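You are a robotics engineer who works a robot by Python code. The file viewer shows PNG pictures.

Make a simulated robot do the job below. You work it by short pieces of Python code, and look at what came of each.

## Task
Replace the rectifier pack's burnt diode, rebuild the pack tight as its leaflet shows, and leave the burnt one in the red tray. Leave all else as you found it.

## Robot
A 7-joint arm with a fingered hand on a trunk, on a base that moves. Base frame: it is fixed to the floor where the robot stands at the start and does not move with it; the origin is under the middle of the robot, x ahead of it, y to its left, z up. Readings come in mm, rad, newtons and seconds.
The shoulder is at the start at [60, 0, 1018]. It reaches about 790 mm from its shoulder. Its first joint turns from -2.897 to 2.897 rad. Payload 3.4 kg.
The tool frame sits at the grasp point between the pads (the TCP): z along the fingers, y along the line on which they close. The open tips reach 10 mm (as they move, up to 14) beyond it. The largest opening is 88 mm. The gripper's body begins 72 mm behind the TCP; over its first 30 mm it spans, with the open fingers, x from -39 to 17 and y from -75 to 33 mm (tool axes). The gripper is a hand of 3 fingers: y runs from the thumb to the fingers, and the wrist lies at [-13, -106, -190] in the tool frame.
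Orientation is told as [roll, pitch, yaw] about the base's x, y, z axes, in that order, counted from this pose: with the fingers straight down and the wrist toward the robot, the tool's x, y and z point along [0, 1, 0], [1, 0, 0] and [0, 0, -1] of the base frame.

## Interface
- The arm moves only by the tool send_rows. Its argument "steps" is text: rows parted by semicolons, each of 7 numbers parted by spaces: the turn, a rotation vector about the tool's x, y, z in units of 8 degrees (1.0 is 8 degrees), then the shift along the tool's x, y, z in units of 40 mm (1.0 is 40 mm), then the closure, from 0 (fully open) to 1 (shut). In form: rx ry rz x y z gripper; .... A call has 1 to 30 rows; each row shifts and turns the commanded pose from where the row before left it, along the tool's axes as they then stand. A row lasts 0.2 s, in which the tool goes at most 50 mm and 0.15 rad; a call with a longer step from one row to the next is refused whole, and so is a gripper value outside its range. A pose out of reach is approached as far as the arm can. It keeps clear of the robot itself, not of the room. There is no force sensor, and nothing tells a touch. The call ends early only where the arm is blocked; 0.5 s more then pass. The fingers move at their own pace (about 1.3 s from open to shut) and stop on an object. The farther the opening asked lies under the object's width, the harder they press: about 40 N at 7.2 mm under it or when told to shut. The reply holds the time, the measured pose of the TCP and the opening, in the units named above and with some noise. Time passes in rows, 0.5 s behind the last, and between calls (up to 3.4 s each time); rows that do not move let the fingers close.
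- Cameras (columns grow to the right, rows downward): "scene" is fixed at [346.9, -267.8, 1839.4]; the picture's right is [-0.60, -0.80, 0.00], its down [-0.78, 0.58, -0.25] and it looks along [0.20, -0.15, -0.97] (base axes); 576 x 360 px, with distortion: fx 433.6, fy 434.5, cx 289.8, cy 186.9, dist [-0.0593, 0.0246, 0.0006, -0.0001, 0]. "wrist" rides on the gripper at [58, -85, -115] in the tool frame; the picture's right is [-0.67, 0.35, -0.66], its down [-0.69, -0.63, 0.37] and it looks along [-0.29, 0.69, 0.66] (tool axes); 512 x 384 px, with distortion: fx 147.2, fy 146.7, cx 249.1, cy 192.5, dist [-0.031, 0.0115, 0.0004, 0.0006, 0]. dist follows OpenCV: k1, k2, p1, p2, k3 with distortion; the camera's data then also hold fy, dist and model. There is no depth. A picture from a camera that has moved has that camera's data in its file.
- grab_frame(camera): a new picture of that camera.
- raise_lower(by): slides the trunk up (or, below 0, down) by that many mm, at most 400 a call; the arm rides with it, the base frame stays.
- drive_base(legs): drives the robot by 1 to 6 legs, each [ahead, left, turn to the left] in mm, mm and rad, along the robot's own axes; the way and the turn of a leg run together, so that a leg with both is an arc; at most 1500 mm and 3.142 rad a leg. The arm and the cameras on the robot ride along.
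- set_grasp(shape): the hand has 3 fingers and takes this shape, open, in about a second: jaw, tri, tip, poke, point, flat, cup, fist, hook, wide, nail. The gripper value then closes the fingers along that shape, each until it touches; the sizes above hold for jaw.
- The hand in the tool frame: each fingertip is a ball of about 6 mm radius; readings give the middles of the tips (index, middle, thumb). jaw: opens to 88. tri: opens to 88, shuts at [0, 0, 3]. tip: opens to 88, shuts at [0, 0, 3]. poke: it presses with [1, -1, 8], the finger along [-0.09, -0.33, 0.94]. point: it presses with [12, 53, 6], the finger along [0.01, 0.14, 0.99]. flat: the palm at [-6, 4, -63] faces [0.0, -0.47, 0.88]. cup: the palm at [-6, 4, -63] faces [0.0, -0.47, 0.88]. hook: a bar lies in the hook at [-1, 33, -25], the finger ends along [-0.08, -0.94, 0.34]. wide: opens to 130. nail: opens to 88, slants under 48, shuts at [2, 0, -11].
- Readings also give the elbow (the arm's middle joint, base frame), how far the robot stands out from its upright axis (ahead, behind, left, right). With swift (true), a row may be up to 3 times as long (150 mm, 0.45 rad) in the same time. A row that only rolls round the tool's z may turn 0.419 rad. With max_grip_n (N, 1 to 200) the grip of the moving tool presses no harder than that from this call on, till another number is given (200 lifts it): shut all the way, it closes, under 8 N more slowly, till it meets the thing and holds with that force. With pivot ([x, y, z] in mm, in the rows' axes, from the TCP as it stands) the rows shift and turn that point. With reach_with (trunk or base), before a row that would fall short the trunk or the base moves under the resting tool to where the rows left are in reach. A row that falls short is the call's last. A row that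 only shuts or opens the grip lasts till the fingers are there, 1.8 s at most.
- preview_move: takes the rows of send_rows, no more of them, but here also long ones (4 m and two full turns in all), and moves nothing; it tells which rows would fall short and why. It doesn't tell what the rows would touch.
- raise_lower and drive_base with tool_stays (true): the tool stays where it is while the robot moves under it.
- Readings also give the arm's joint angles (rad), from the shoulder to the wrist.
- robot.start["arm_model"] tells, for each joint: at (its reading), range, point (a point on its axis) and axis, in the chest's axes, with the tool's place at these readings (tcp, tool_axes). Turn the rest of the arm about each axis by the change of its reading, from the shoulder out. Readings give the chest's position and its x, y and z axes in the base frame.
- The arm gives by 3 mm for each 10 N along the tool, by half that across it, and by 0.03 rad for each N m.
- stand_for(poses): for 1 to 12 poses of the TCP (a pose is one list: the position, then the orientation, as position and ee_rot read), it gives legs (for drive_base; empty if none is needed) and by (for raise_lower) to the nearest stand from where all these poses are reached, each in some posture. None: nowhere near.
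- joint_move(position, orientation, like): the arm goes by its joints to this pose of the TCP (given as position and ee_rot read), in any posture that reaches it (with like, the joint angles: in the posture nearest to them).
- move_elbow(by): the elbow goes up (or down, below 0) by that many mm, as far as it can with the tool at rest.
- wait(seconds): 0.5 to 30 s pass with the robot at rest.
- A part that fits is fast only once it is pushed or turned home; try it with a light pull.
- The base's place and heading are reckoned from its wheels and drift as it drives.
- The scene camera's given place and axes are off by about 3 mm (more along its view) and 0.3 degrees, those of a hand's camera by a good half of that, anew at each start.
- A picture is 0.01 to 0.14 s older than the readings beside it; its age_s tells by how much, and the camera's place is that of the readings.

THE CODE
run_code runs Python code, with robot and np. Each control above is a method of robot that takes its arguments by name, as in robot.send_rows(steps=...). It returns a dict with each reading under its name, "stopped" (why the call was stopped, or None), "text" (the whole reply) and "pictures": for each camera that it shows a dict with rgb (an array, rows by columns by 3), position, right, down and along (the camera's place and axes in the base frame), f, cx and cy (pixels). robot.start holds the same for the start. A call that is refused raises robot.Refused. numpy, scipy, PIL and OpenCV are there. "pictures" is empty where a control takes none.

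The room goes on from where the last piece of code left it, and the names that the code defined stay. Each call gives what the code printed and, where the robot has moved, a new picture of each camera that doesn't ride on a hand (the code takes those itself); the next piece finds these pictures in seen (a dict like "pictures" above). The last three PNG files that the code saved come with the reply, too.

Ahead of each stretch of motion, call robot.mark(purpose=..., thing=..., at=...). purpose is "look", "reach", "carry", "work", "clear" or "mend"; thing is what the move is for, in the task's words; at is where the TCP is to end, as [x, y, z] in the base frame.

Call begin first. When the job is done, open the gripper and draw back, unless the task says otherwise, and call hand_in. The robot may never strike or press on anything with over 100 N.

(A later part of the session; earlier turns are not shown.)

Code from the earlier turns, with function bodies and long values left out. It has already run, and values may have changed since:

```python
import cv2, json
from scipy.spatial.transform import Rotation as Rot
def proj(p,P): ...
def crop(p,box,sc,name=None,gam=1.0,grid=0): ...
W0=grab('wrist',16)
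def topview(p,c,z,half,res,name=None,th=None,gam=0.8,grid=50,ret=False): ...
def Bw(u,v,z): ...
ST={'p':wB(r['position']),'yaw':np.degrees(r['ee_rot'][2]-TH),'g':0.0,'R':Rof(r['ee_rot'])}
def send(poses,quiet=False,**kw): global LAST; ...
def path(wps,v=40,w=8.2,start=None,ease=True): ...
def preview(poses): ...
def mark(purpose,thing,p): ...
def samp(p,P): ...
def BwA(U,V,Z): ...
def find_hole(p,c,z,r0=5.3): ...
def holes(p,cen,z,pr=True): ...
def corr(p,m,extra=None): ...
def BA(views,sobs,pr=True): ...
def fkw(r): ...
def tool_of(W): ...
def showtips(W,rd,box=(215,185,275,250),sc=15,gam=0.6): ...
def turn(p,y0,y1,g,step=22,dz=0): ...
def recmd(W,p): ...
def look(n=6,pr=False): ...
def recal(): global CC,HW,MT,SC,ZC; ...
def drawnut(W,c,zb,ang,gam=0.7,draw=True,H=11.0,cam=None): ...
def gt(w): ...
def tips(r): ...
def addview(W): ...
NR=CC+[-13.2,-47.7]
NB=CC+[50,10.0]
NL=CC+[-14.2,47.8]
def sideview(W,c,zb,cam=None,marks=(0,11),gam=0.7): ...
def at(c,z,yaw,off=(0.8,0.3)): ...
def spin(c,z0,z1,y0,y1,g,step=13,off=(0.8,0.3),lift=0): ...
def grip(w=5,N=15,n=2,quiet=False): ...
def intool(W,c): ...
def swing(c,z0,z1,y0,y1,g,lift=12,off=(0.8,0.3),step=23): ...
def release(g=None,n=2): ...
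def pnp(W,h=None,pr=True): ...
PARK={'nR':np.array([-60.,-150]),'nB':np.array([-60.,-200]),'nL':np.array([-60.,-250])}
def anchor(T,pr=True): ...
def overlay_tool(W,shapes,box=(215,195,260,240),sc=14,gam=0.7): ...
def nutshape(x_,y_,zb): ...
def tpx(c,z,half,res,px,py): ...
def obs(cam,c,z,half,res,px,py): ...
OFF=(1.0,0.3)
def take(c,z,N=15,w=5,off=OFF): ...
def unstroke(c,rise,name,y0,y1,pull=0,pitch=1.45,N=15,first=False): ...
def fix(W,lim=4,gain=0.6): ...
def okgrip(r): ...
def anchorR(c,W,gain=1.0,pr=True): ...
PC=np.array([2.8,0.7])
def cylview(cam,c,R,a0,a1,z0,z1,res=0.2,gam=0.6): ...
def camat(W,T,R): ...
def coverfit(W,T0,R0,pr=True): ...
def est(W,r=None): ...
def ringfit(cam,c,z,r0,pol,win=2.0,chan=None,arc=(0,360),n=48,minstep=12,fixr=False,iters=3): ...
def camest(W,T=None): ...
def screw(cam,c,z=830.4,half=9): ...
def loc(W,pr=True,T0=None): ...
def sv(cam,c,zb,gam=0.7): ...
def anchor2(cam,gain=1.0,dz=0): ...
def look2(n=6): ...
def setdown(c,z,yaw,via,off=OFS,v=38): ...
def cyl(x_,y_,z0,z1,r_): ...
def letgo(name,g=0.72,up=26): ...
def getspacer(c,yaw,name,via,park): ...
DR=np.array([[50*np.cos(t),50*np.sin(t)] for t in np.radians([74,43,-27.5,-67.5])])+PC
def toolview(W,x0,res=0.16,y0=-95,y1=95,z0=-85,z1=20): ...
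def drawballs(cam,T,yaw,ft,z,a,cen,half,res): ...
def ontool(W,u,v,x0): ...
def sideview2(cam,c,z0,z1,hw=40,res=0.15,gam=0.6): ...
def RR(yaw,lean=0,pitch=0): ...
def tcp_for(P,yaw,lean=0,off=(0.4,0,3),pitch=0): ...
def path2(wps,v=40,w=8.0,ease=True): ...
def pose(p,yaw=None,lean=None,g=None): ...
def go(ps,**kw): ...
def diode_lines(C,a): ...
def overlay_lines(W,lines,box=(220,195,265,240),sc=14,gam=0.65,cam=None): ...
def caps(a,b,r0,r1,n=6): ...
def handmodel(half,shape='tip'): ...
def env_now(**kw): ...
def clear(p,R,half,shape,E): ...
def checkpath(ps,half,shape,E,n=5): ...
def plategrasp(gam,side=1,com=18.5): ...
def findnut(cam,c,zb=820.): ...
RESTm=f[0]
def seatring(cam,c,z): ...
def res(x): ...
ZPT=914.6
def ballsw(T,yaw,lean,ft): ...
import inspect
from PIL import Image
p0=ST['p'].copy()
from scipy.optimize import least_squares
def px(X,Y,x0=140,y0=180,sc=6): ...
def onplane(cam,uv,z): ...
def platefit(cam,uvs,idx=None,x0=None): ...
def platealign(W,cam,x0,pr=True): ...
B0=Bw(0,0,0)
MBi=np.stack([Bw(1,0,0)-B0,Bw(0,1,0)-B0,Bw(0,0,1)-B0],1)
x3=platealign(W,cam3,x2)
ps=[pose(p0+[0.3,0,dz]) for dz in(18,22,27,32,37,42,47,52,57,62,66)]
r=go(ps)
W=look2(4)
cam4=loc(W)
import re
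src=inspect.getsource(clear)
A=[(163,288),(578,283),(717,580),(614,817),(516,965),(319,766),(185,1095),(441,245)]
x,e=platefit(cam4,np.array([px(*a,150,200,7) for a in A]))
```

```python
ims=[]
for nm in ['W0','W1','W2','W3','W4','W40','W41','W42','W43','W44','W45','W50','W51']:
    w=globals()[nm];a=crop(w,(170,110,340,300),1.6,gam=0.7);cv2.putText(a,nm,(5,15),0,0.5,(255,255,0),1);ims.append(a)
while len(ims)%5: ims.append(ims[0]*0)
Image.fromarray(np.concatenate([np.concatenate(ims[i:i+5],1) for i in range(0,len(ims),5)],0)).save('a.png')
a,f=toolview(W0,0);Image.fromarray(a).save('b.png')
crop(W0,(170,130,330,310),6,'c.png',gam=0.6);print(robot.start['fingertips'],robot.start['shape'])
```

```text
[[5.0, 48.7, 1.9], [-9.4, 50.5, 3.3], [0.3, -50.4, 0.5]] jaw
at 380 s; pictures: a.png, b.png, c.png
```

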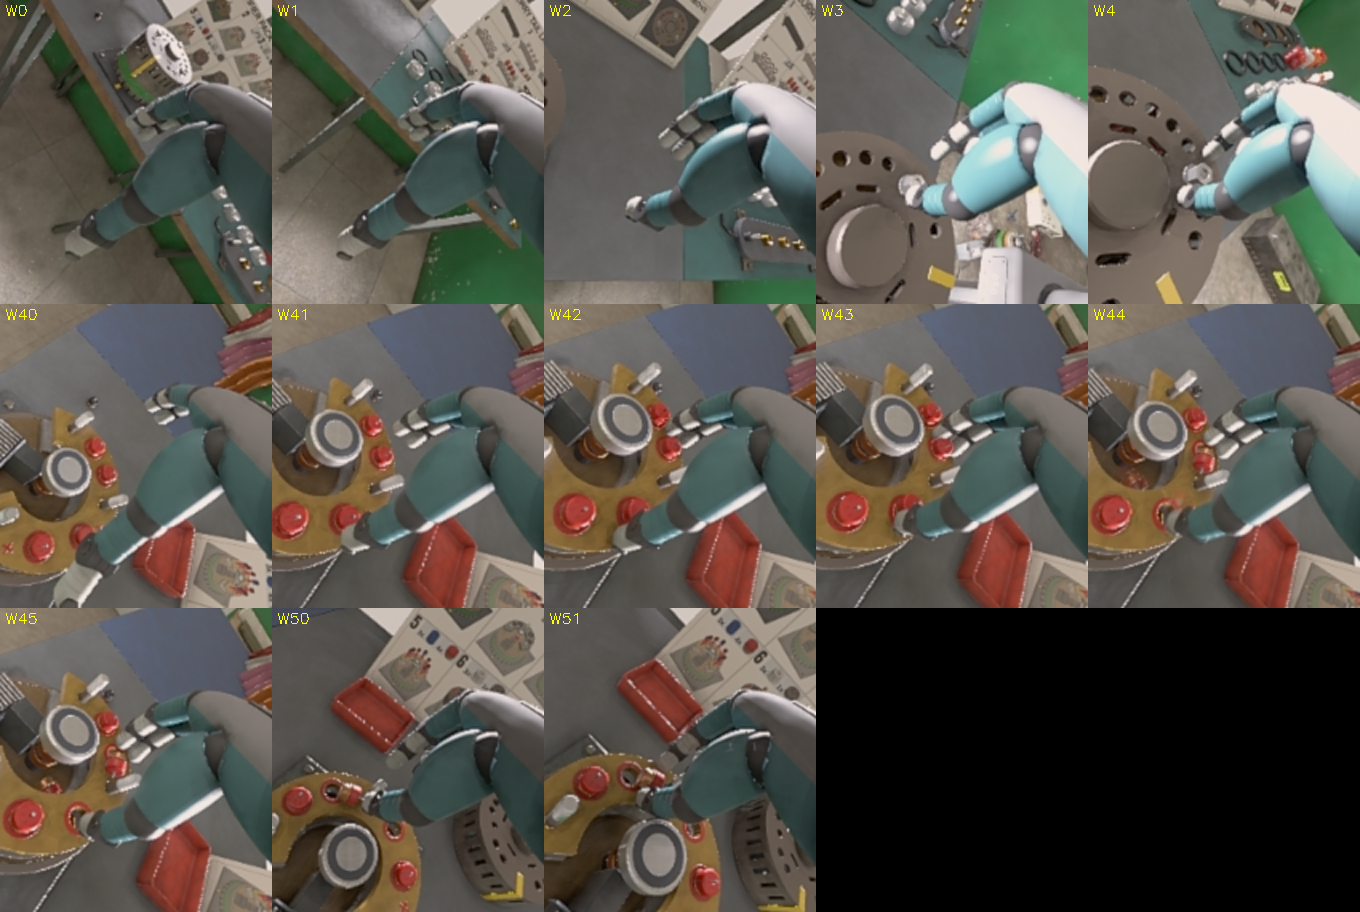

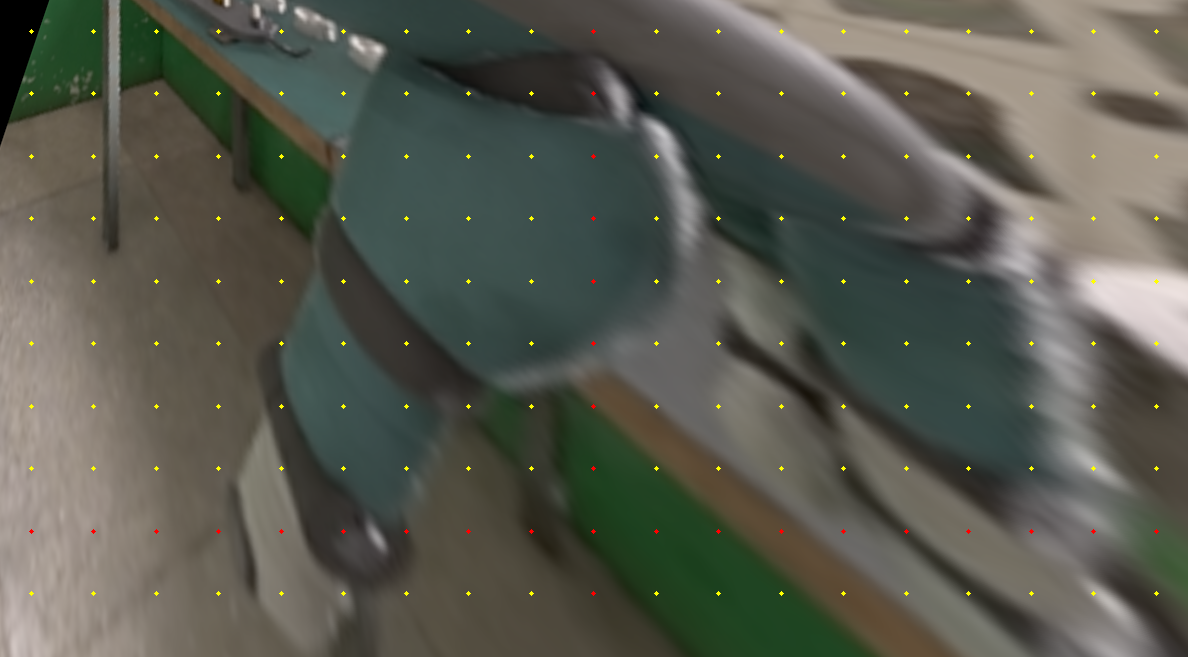

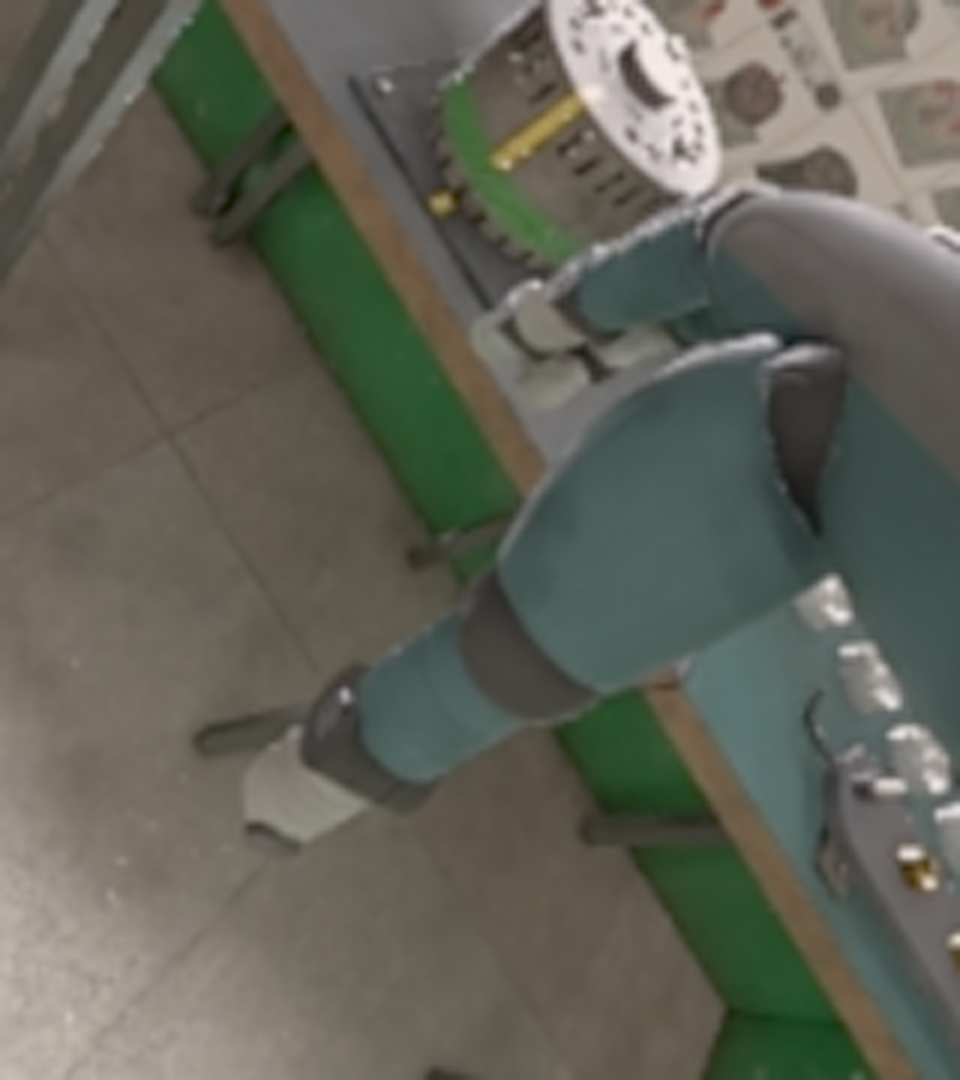

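```python
print(DR,PARK)
D1=PC+[12.6,49.8];D4=PC+[20,-45.8]
anchor2(cam4)
ps=path2([(at(D1,975,49,OFF),49,0,0.73),(at(D1,950,49,OFF),49,0,0.73,15)]);preview(ps)
checkpath(ps,18,'tri',env_now(plate=(PC,66,908,914.6)))
```

```text
[[ 16.58  48.76]
 [ 39.37  34.8 ]
 [ 47.15 -22.39]
 [ 21.93 -45.49]] {'nR': array([ -60., -150.]), 'nB': array([ -60., -200.]), 'nL': array([ -60., -250.]), 'cover': array([ 170., -195.]), 'sR': array([  10., -150.]), 'sB': array([  10., -200.]), 'sL': array([  10., -250.])}
8 every row is in reach
fingertips at the last pose, as now bent (base frame): [[498.0, -320.0, 947.0], [506.0, -334.0, 947.0], [474.0, -343.0, 948.0]]
  clearance [(('thumb', 'studL'), 10.5, 7), (('thumb', 'bearing'), 13.2, 7), (('middle', 'plate'), 26.6, 7), (('index', 'plate'), 26.7, 7), (('thumb', 'plate'), 26.8, 7)]
at 380 s; pictures: scene
```

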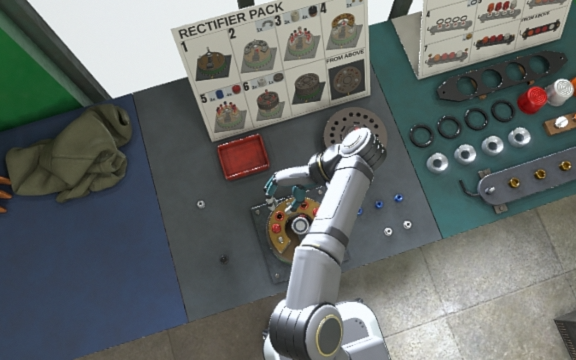

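```python
mark('mend','red diode (left seat), to free the seat for a balanced grip on the plate',at(D1,925,49,OFF))
ps=path2([(at(D1,972,49,OFF),49,0,0.73),(at(D1,940,49,OFF),49,0,0.73,15)])
r=go(ps);tips(r)
W=look2(6);cam=loc(W);Wq0,cq0=W,cam
def capfit(cam,c,zt,pr=True,chan=(1,-1.0,0),pol=-1):
    return ringfit(cam,c,zt,7.5,pol,2.0,chan=chan,minstep=5,n=40)
a=topview(cam,Bw(*PC,0),ZPT,80,0.16,'t.png',grid=20)
L=[]
for c in(D1,D4): L+=diode_lines(np.r_[c,ZPT+5],[0,0,1])[:2]+diode_lines(np.r_[c,ZPT+5],[0,0,1])[3:]
Image.fromarray(overlay_lines(W,L,(170,180,290,384),5,0.8,cam)).save('w.png')
for c in(D1,D4,PC+[36.8,35.9],PC+[45.8,-22.2]): print(c,seatring(cam,c,ZPT))
```

```text
t 382.4 TCP [ 16.54  50.53 939.7 ] cmd [ 15.96  49.62 940.  ] yaw 49.1 cmd 49.0 tilt [0.007, -0.004] w 23.7 q [2.0, -0.628, 1.628, 2.035, 1.389, 1.23, -1.784] trunk [-490.0, 100.0] 
  tips [[7.5, 16.6, 2.6], [-8.5, 18.5, 3.2], [0.2, -17.7, 1.4]] gap 35.2
  loc [ 16.05  51.33 940.11] vs cmd [0.09 1.72 0.11] vs est [-0.35  0.52  0.  ] [(np.float64(9.67), 48), (np.float64(14.55), 48)]
[15.4 50.5] None
[ 22.8 -45.1] (array([ 22.77, -44.93]), np.float64(10.736010533867983), np.float64(0.0795817049297316), 29)
[39.6 36.6] None
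[ 48.6 -21.5] (array([ 48.08, -21.87]), np.float64(10.728424915239588), np.float64(0.23290853087391739), 37)
at 382 s; pictures: scene, t.png, w.png
```

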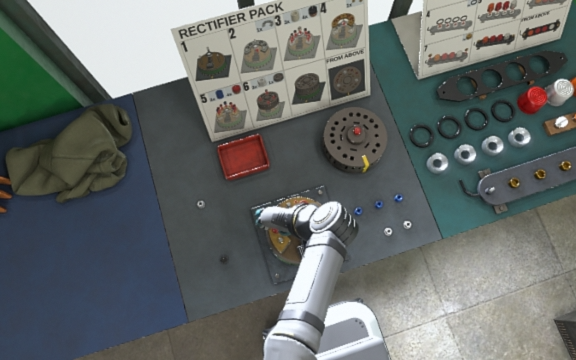

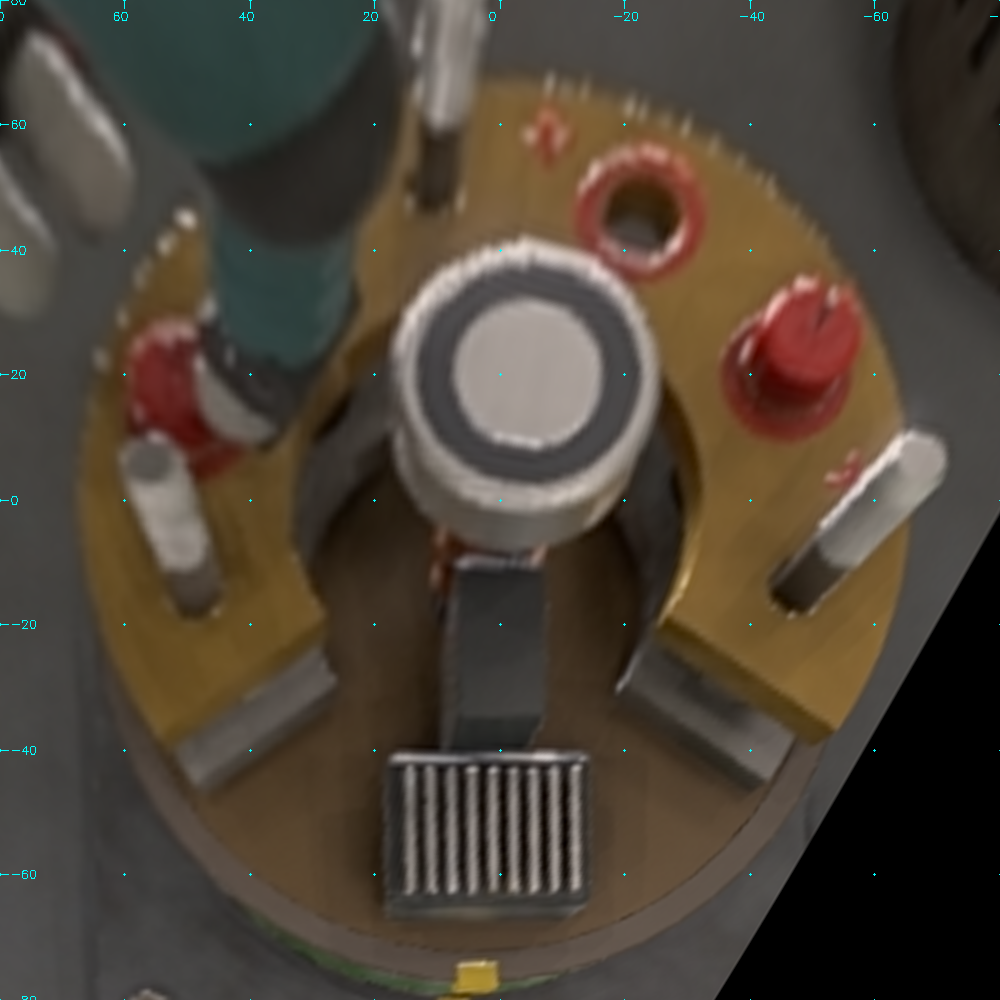

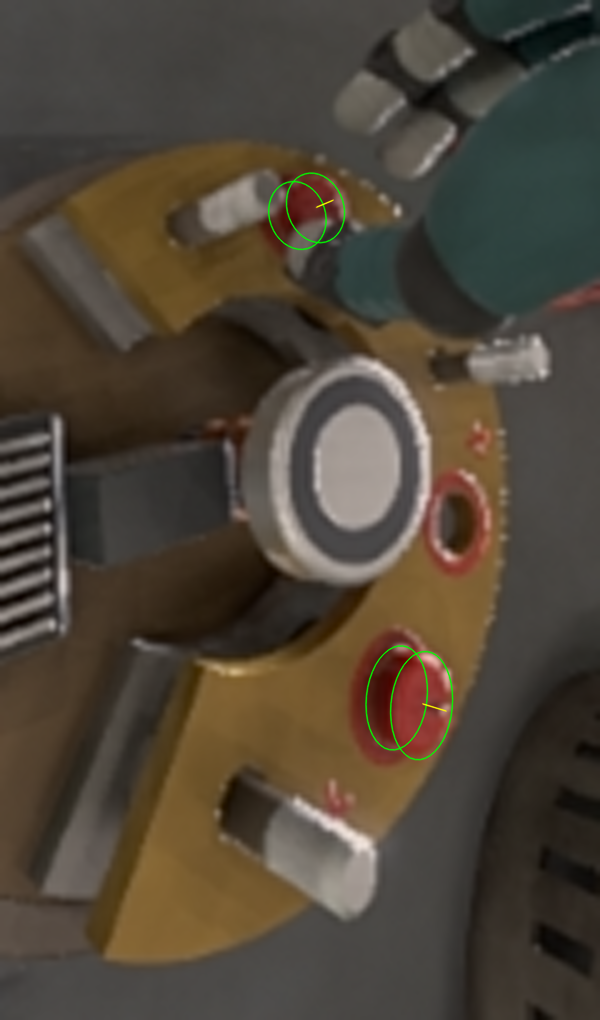

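```python
D1=PC+[13.2,49.3]
anchor2(cam,0.8)
ZD=ZPT+9.8
r=go([pose(at(D1,z,49,OFF)) for z in(934,928,ZD)],quiet=True)
r=take(D1,ZD,10,3)
W=look2(4);cam=loc(W);Wq1,cq1=W,cam
mark('carry','red diode',at(D1,ZD+12,49,OFF))
r=go([pose(at(D1,ZD+dz,49,OFF)) for dz in(2,5,8,12)]);tips(r)
W=look2(4);cam=loc(W);Wq2,cq2=W,cam
Image.fromarray(np.concatenate([crop(w,(195,180,275,280),7,gam=0.7) for w in(Wq1,Wq2)],1)).save('w.png')
```

```text
tips [[7.7, 8.5, 2.9], [-7.2, 9.6, 1.3], [0.0, -11.1, 2.2]] gap 20.1
  loc [ 16.06  49.07 925.94] vs cmd [-0.5  -0.05  1.54] vs est [-0.61  0.98  0.  ] [(np.float64(9.7), 48), (np.float64(14.57), 48)]
t 386.2 TCP [ 17.98  46.37 935.4 ] cmd [ 16.56  49.12 936.4 ] yaw 49.1 cmd 49.0 tilt [0.008, -0.005] w 10.6 q [2.018, -0.642, 1.635, 2.039, 1.403, 1.237, -1.798] trunk [-490.0, 100.0] 
  tips [[6.4, 9.4, 3.1], [-7.2, 9.6, 1.3], [-1.1, -10.8, 0.4]] gap 20.3
  loc [ 16.59  48.37 935.68] vs cmd [ 0.04 -0.74 -0.72] vs est [-0.9   1.86  0.  ] [(np.float64(9.78), 48), (np.float64(14.61), 48)]
at 386 s; pictures: scene, w.png
```

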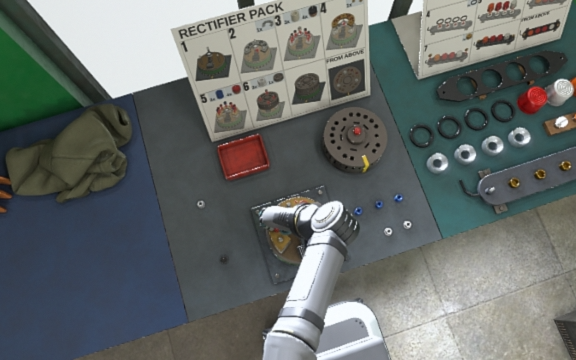

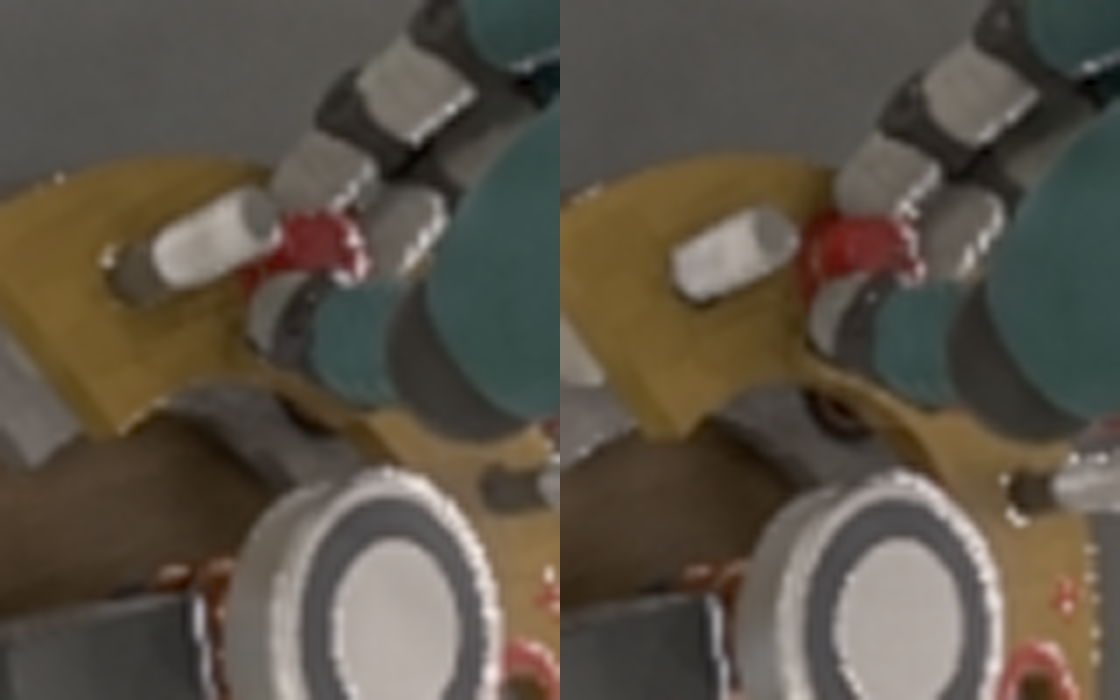

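```python
Image.fromarray(np.concatenate([crop(w,(165,190,285,384),5,gam=0.7,grid=10) for w in(Wq1,Wq2)],1)).save('w.png')
```

```text
at 386 s; pictures: w.png
```

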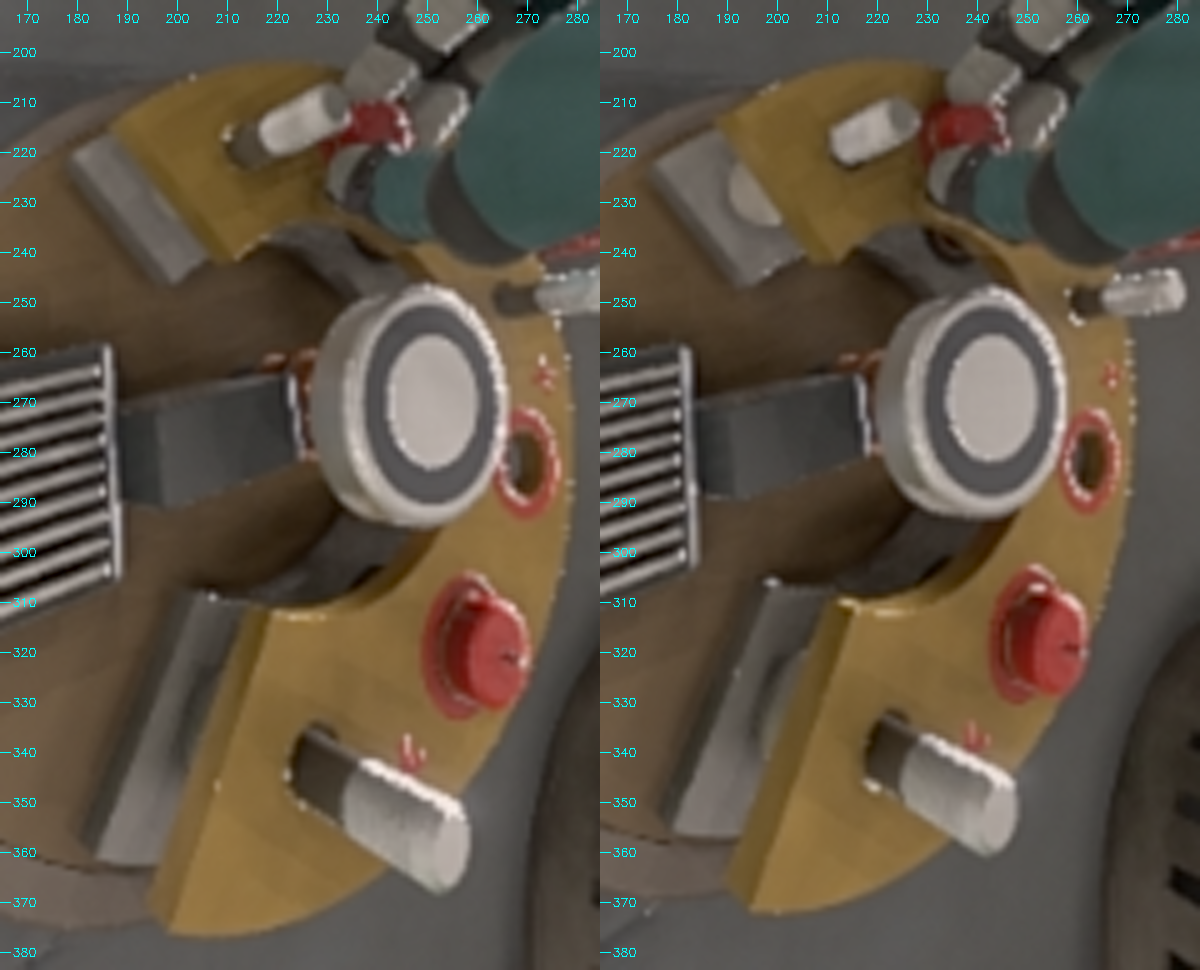

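```python
r=go([pose(at(D1,ZD+dz,49,OFF)) for dz in(13.5,15,16.5,18)]);tips(r)
W=look2(4);cam=loc(W);Wq3,cq3=W,cam
Image.fromarray(np.concatenate([crop(w,(165,190,285,384),5,gam=0.7,grid=10) for w in(Wq2,Wq3)],1)).save('w.png')
```

```text
t 387.5 TCP [ 16.8   47.02 940.8 ] cmd [ 16.56  49.12 942.4 ] yaw 49.1 cmd 49.0 tilt [0.007, -0.006] w 11.1 q [2.002, -0.634, 1.616, 2.032, 1.389, 1.244, -1.782] trunk [-490.0, 100.0] 
  tips [[6.4, 9.4, 3.1], [-7.8, 8.7, 2.0], [-1.1, -10.8, 0.4]] gap 19.9
  loc [ 16.52  48.37 941.19] vs cmd [-0.04 -0.75 -1.21] vs est [0.18 1.11 0.  ] [(np.float64(9.72), 48), (np.float64(14.52), 48)]
at 388 s; pictures: scene, w.png
```

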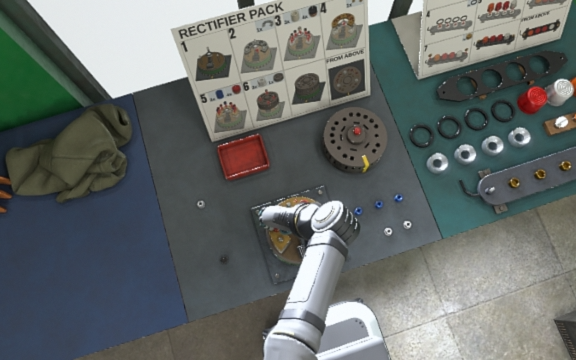

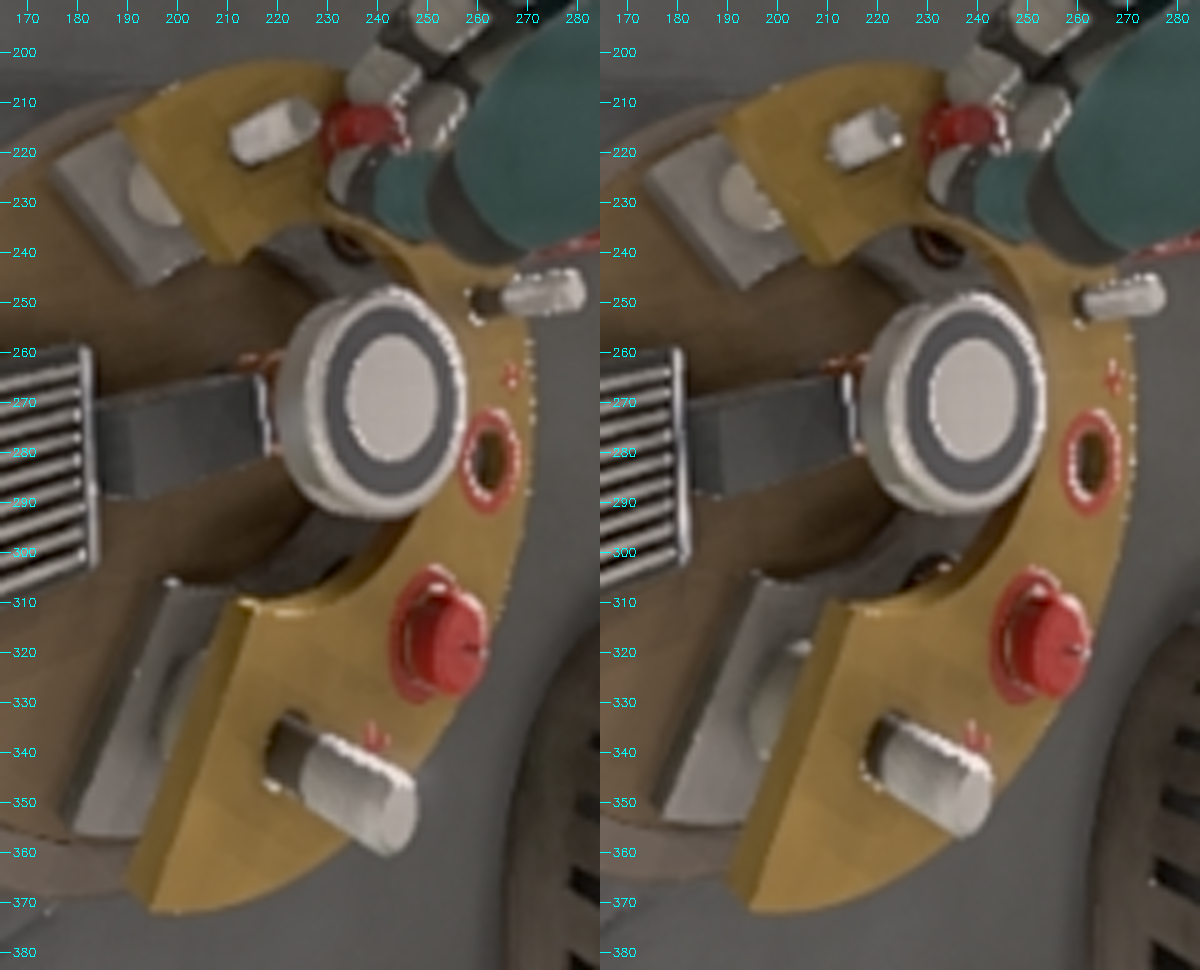

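```python
def mkfit(camA,ptsA,zA=ZPT):
    P=np.array([onplane(camA,p,zA) for p in ptsA]);return P-np.r_[PC,zA]
def posefit(Pl,cam,uvs,x0=None):
    def f(x):
        P=Pl@Rot.from_rotvec(x[3:]).as_matrix().T+x[:3]
        return (proj(cam,P@MBi.T+B0)-uvs).ravel()
    s=least_squares(f,np.r_[PC,ZPT,0,0,0] if x0 is None else x0);x=s.x
    print('plate',x[:3],'rot',np.degrees(x[3:]),'res %.2f'%np.std(s.fun));Rp=Rot.from_rotvec(x[3:]).as_matrix()
    for n,c in(('NR',NR),('NB',NB),('NL',NL),('D1',D1)): print('  ',n,Rp@np.r_[np.array(c)-PC,0]+x[:3]-np.r_[c,ZPT])
    return x
q=lambda X,Y:px(X%600,Y,165,190,5)
A1=[q(*a) for a in[(128,118),(235,255),(274,618),(168,934),(411,753),(526,464),(543,372),(463,646)]]
A3=[q(*a) for a in[(737,116),(843,258),(853,612),(752,911),(977,738),(1090,462),(1114,377),(1028,635)]]
Pl=mkfit(cq1,A1);print(Pl)
x=posefit(Pl,cq3,np.array(A3))
crop(Wq3,(180,195,260,260),14,'w.png',gam=0.6);
```

```text
[[-36.95  54.39   0.  ]
 [-18.61  28.81   0.  ]
 [-17.88 -27.36   0.  ]
 [-36.9  -54.03   0.  ]
 [  4.72 -54.79   0.  ]
 [ 45.78 -22.75   0.  ]
 [ 57.68  -6.52   0.  ]
 [ 19.67 -45.77   0.  ]]
plate [  3.75  -0.27 924.95] rot [ 5.15  4.74 -0.18] res 0.49
   NR [ 0.67 -0.79  7.23]
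   NB [ 0.85 -0.98  7.17]
   NL [ 1.32 -1.18 15.87]
   D1 [ 1.24 -1.16 13.67]
at 388 s; pictures: w.png
```

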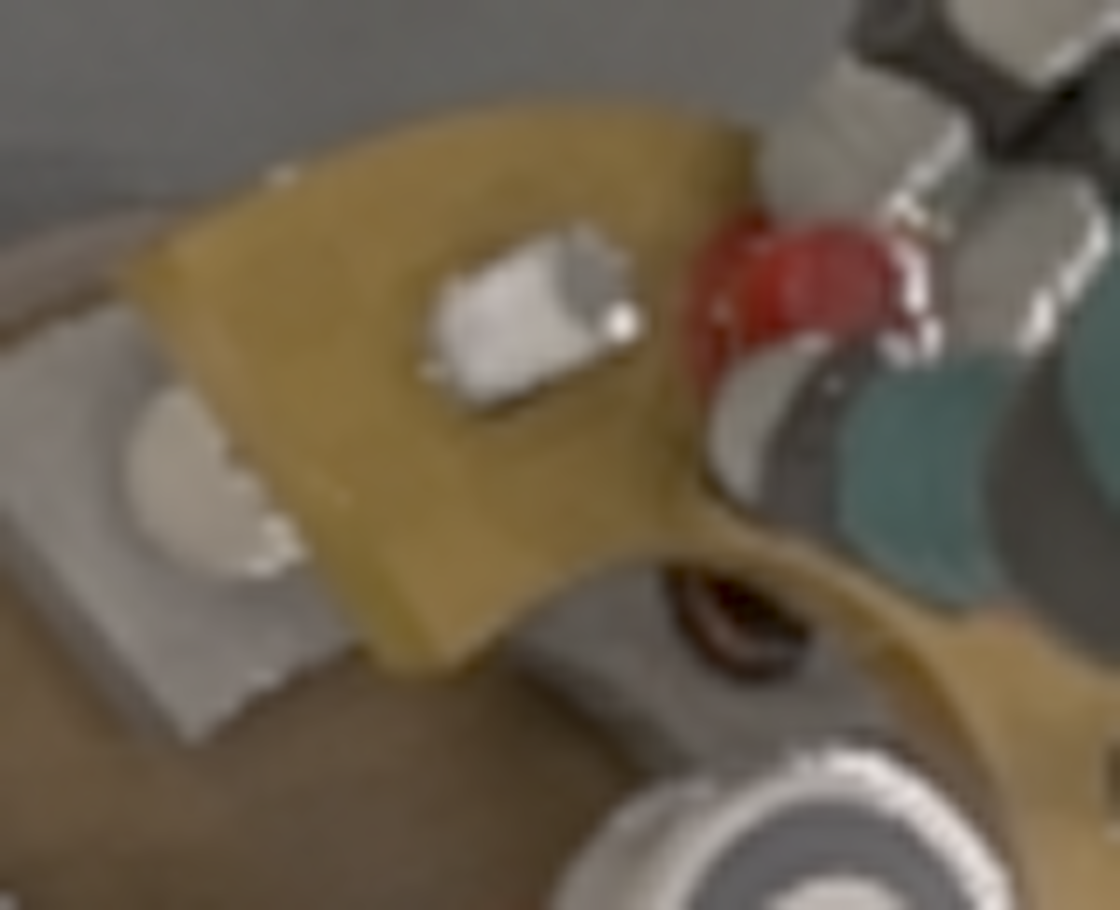

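```python
mark('work','red diode',at(D1,ZD+12,74,OFF))
g=ST['g']
ps=[pose(at(D1,ZD+dz,49,OFF)) for dz in(15,11,7,5)]+[pose(at(D1,ZD+dz,y,OFF),y) for dz,y in((5,53),(5.5,59),(6.5,65),(8,70),(9.5,74))]
r=go(ps,max_grip_n=14);tips(r)
W=look2(4);cam=loc(W);Wq4,cq4=W,cam
Image.fromarray(np.concatenate([crop(w,(165,190,305,384),4.5,gam=0.7,grid=10) for w in(Wq3,Wq4)],1)).save('w.png')
topview(cam,Bw(*PC,0),ZPT,80,0.16,'t.png',grid=20);
```

```text
t 389.9 TCP [ 17.3   48.04 933.5 ] cmd [ 16.88  49.44 933.9 ] yaw 73.8 cmd 74.0 tilt [0.005, -0.002] w 8.7 q [2.285, -0.668, 1.854, 1.84, 1.297, 1.478, -2.091] trunk [-490.0, 100.0] 
  tips [[8.5, 9.3, 3.0], [-7.6, 6.9, 0.7], [2.3, -11.0, 1.7]] gap 19.1
  loc [ 16.46  48.25 933.81] vs cmd [-0.42 -1.18 -0.09] vs est [-0.57  0.65  0.  ] [(np.float64(9.79), 48), (np.float64(14.86), 48)]
at 390 s; pictures: scene, w.png, t.png
```

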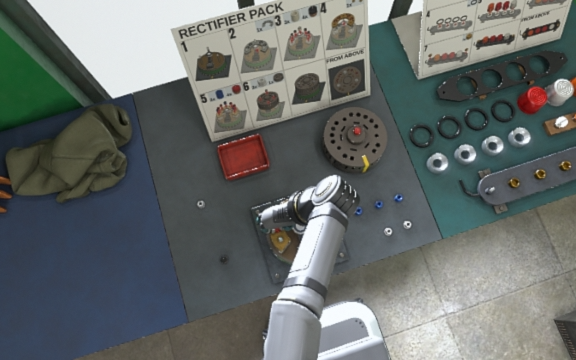

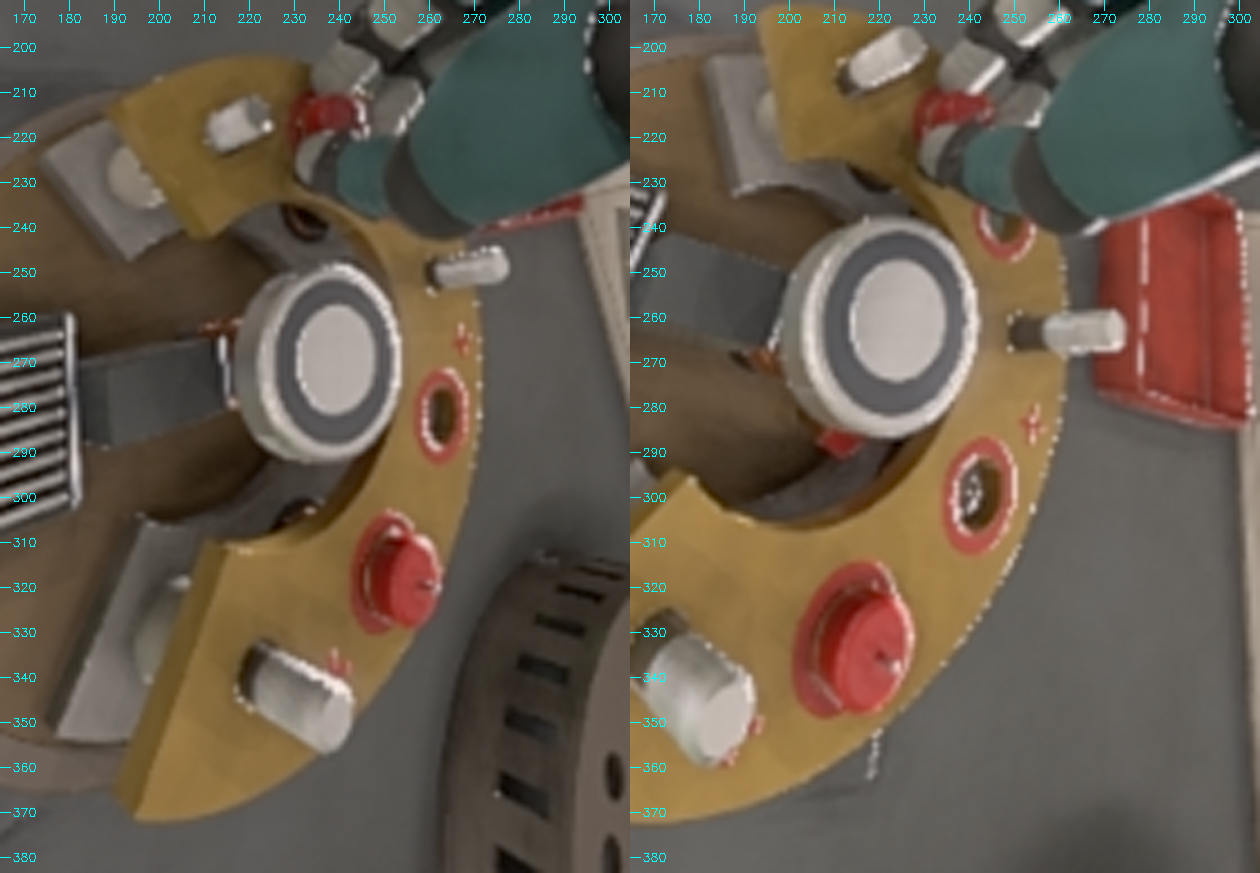

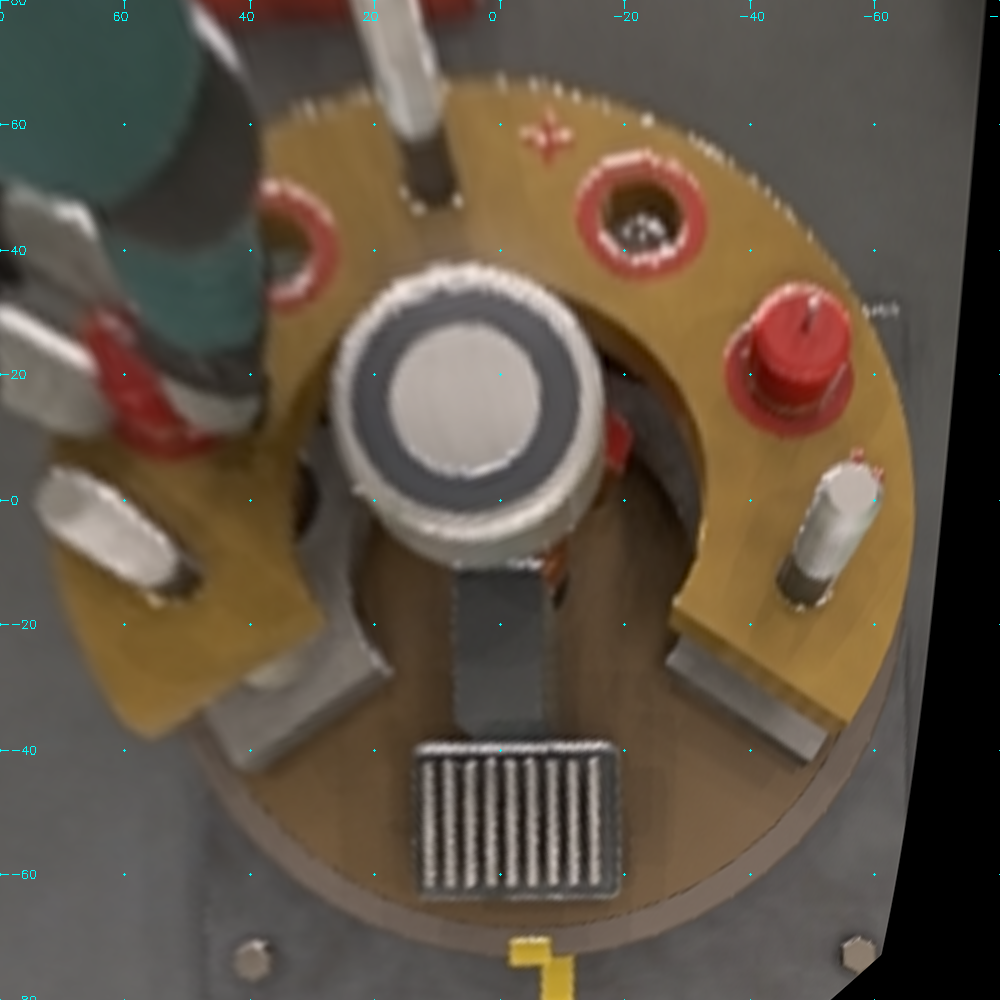

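```python
mark('clear','red diode',at(D1,958,74,OFF))
r=go([pose(at(D1,ZD+dz,74,OFF)) for dz in(6,3,0.8)],quiet=True)
release(0.77)
D4=np.array([22.8,-45.2]);Y4=92
mark('reach','brass plate (by its right red diode)',at(D4,ZD,Y4,OFF))
ps=path2([(at(D1,942,74,OFF),74,0,0.77,12),(at(D1+[3,-14],961,77,OFF),77,0,0.77),(at(D4+[0,14],961,89,OFF),89,0,0.77),(at(D4,940,Y4,OFF),Y4,0,0.77,15)],v=35)
preview(ps);checkpath(ps,16,'tri',env_now(plate=(PC,66,908,914.6)))
r=go(ps);tips(r)
W=look2(6);cam=loc(W);Wq5,cq5=W,cam
topview(cam,Bw(*PC,0),ZPT,80,0.16,'t.png',grid=20)
L=[]
for c in(D1,D4): L+=diode_lines(np.r_[c,ZPT+5],[0,0,1])[:2]+diode_lines(np.r_[c,ZPT+5],[0,0,1])[3:]
Image.fromarray(overlay_lines(W,L,(170,140,290,260),8,0.8,cam)).save('w.png')
```

```text
7 every row is in reach
fingertips at the last pose, as now bent (base frame): [[461.0, -411.0, 936.0], [475.0, -418.0, 937.0], [458.0, -444.0, 937.0]]
  clearance [(('thumb', 'bearing'), 2.7, 0), (('index', 'plate'), 7.7, 0), (('middle', 'plate'), 7.7, 0), (('index', 'bearing'), 7.7, 6), (('thumb', 'plate'), 7.9, 0)]
t 394.5 TCP [ 25.57 -47.94 939.8 ] cmd [ 23.81 -45.46 940.  ] yaw 91.9 cmd 92.0 tilt [-0.001, -0.001] w 21.4 q [2.731, -0.808, 2.002, 1.508, 1.178, 1.798, -2.414] trunk [-490.0, 100.0] 
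  tips [[7.2, 16.2, 3.3], [-7.6, 15.7, 2.9], [0.7, -16.7, 1.8]] gap 32.6
  loc [ 24.44 -46.7  940.32] vs cmd [ 0.63 -1.24  0.32] vs est [-0.04  0.87  0.  ] [(np.float64(9.78), 48), (np.float64(14.49), 39)]
at 395 s; pictures: scene, t.png, w.png
```

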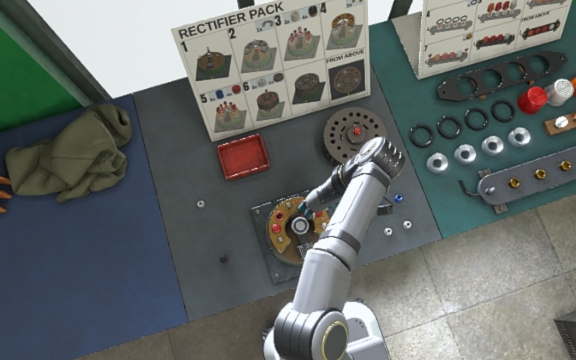

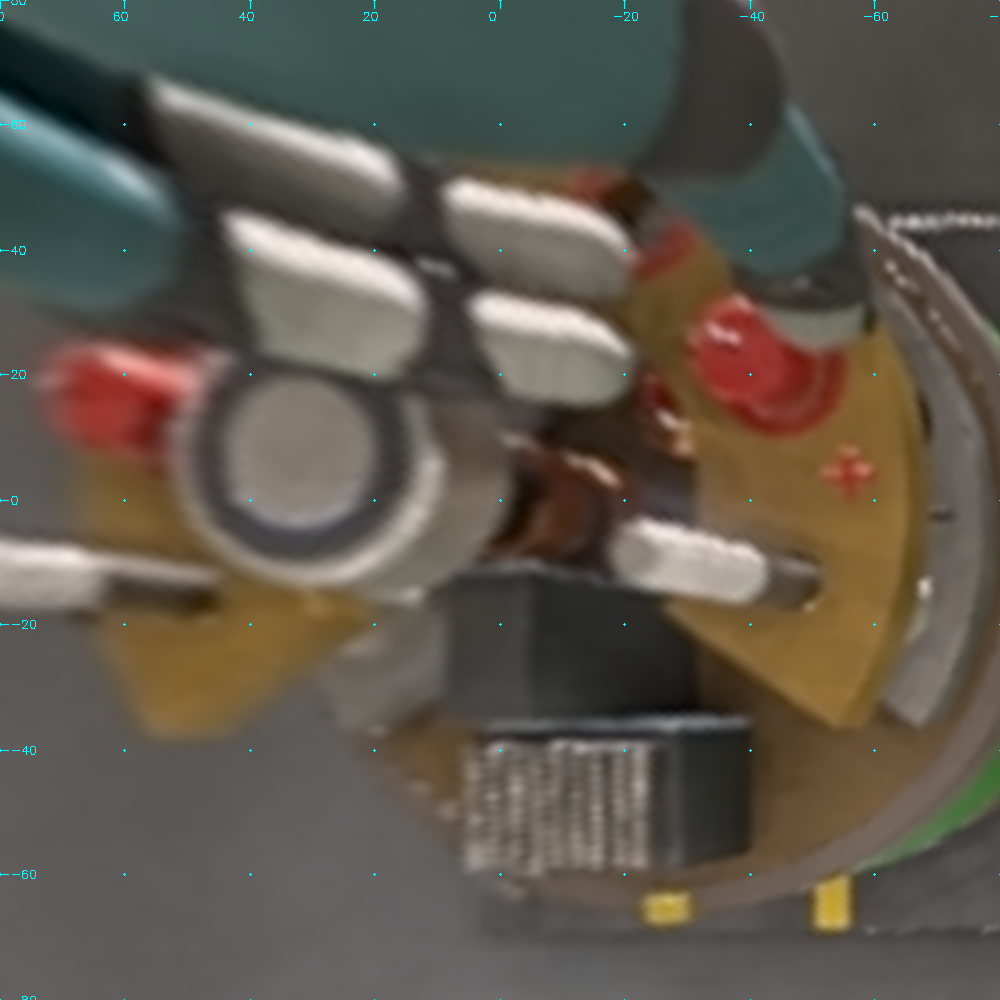

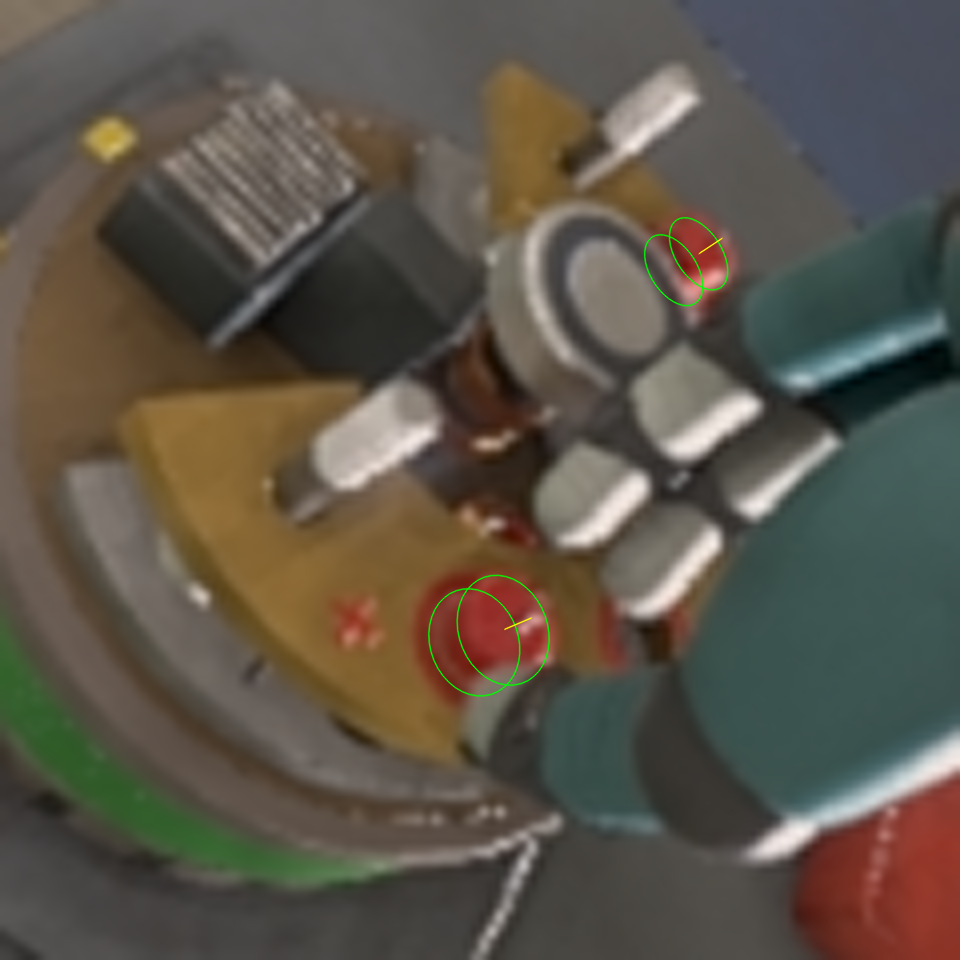

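```python
D4=np.array([23.1,-44.9])
anchor2(cam,0.9)
ZH=ZPT+9.0
r=go([pose(at(D4,z,Y4,OFF)) for z in(934,928,ZH)],quiet=True)
r=take(D4,ZH,16,2)
W=look2(4);cam=loc(W);Wq6,cq6=W,cam
mark('carry','brass plate',at(D4,ZH+13,Y4,OFF))
r=go([pose(at(D4,ZH+dz,Y4,OFF)) for dz in(2,5,8,11,13)]);tips(r)
W=look2(4);cam=loc(W);Wq7,cq7=W,cam
Image.fromarray(np.concatenate([crop(w,(175,135,275,245),6,gam=0.7,grid=10) for w in(Wq6,Wq7)],1)).save('w.png')
```

```text
tips [[7.2, 8.5, 3.5], [-6.9, 7.7, 2.3], [0.0, -13.5, 2.2]] gap 21.6
  loc [ 24.01 -44.05 924.83] vs cmd [-0.1   1.11  1.23] vs est [0.49 2.14 0.  ] [(np.float64(9.75), 41), (np.float64(14.39), 35)]
t 398.3 TCP [ 23.97 -46.38 934.8 ] cmd [ 24.11 -45.16 936.6 ] yaw 91.9 cmd 92.0 tilt [0.0, 0.0] w 7.5 q [2.721, -0.812, 2.004, 1.524, 1.182, 1.785, -2.417] trunk [-490.0, 100.0] 
  tips [[8.6, 9.2, 2.7], [-8.1, 6.8, 2.4], [-0.1, -11.8, 2.0]] gap 19.8
  loc [ 24.34 -43.53 934.68] vs cmd [ 0.23  1.64 -1.92] vs est [0.72 2.02 0.  ] [(np.float64(9.59), 48), (np.float64(14.34), 37)]
at 398 s; pictures: scene, w.png
```

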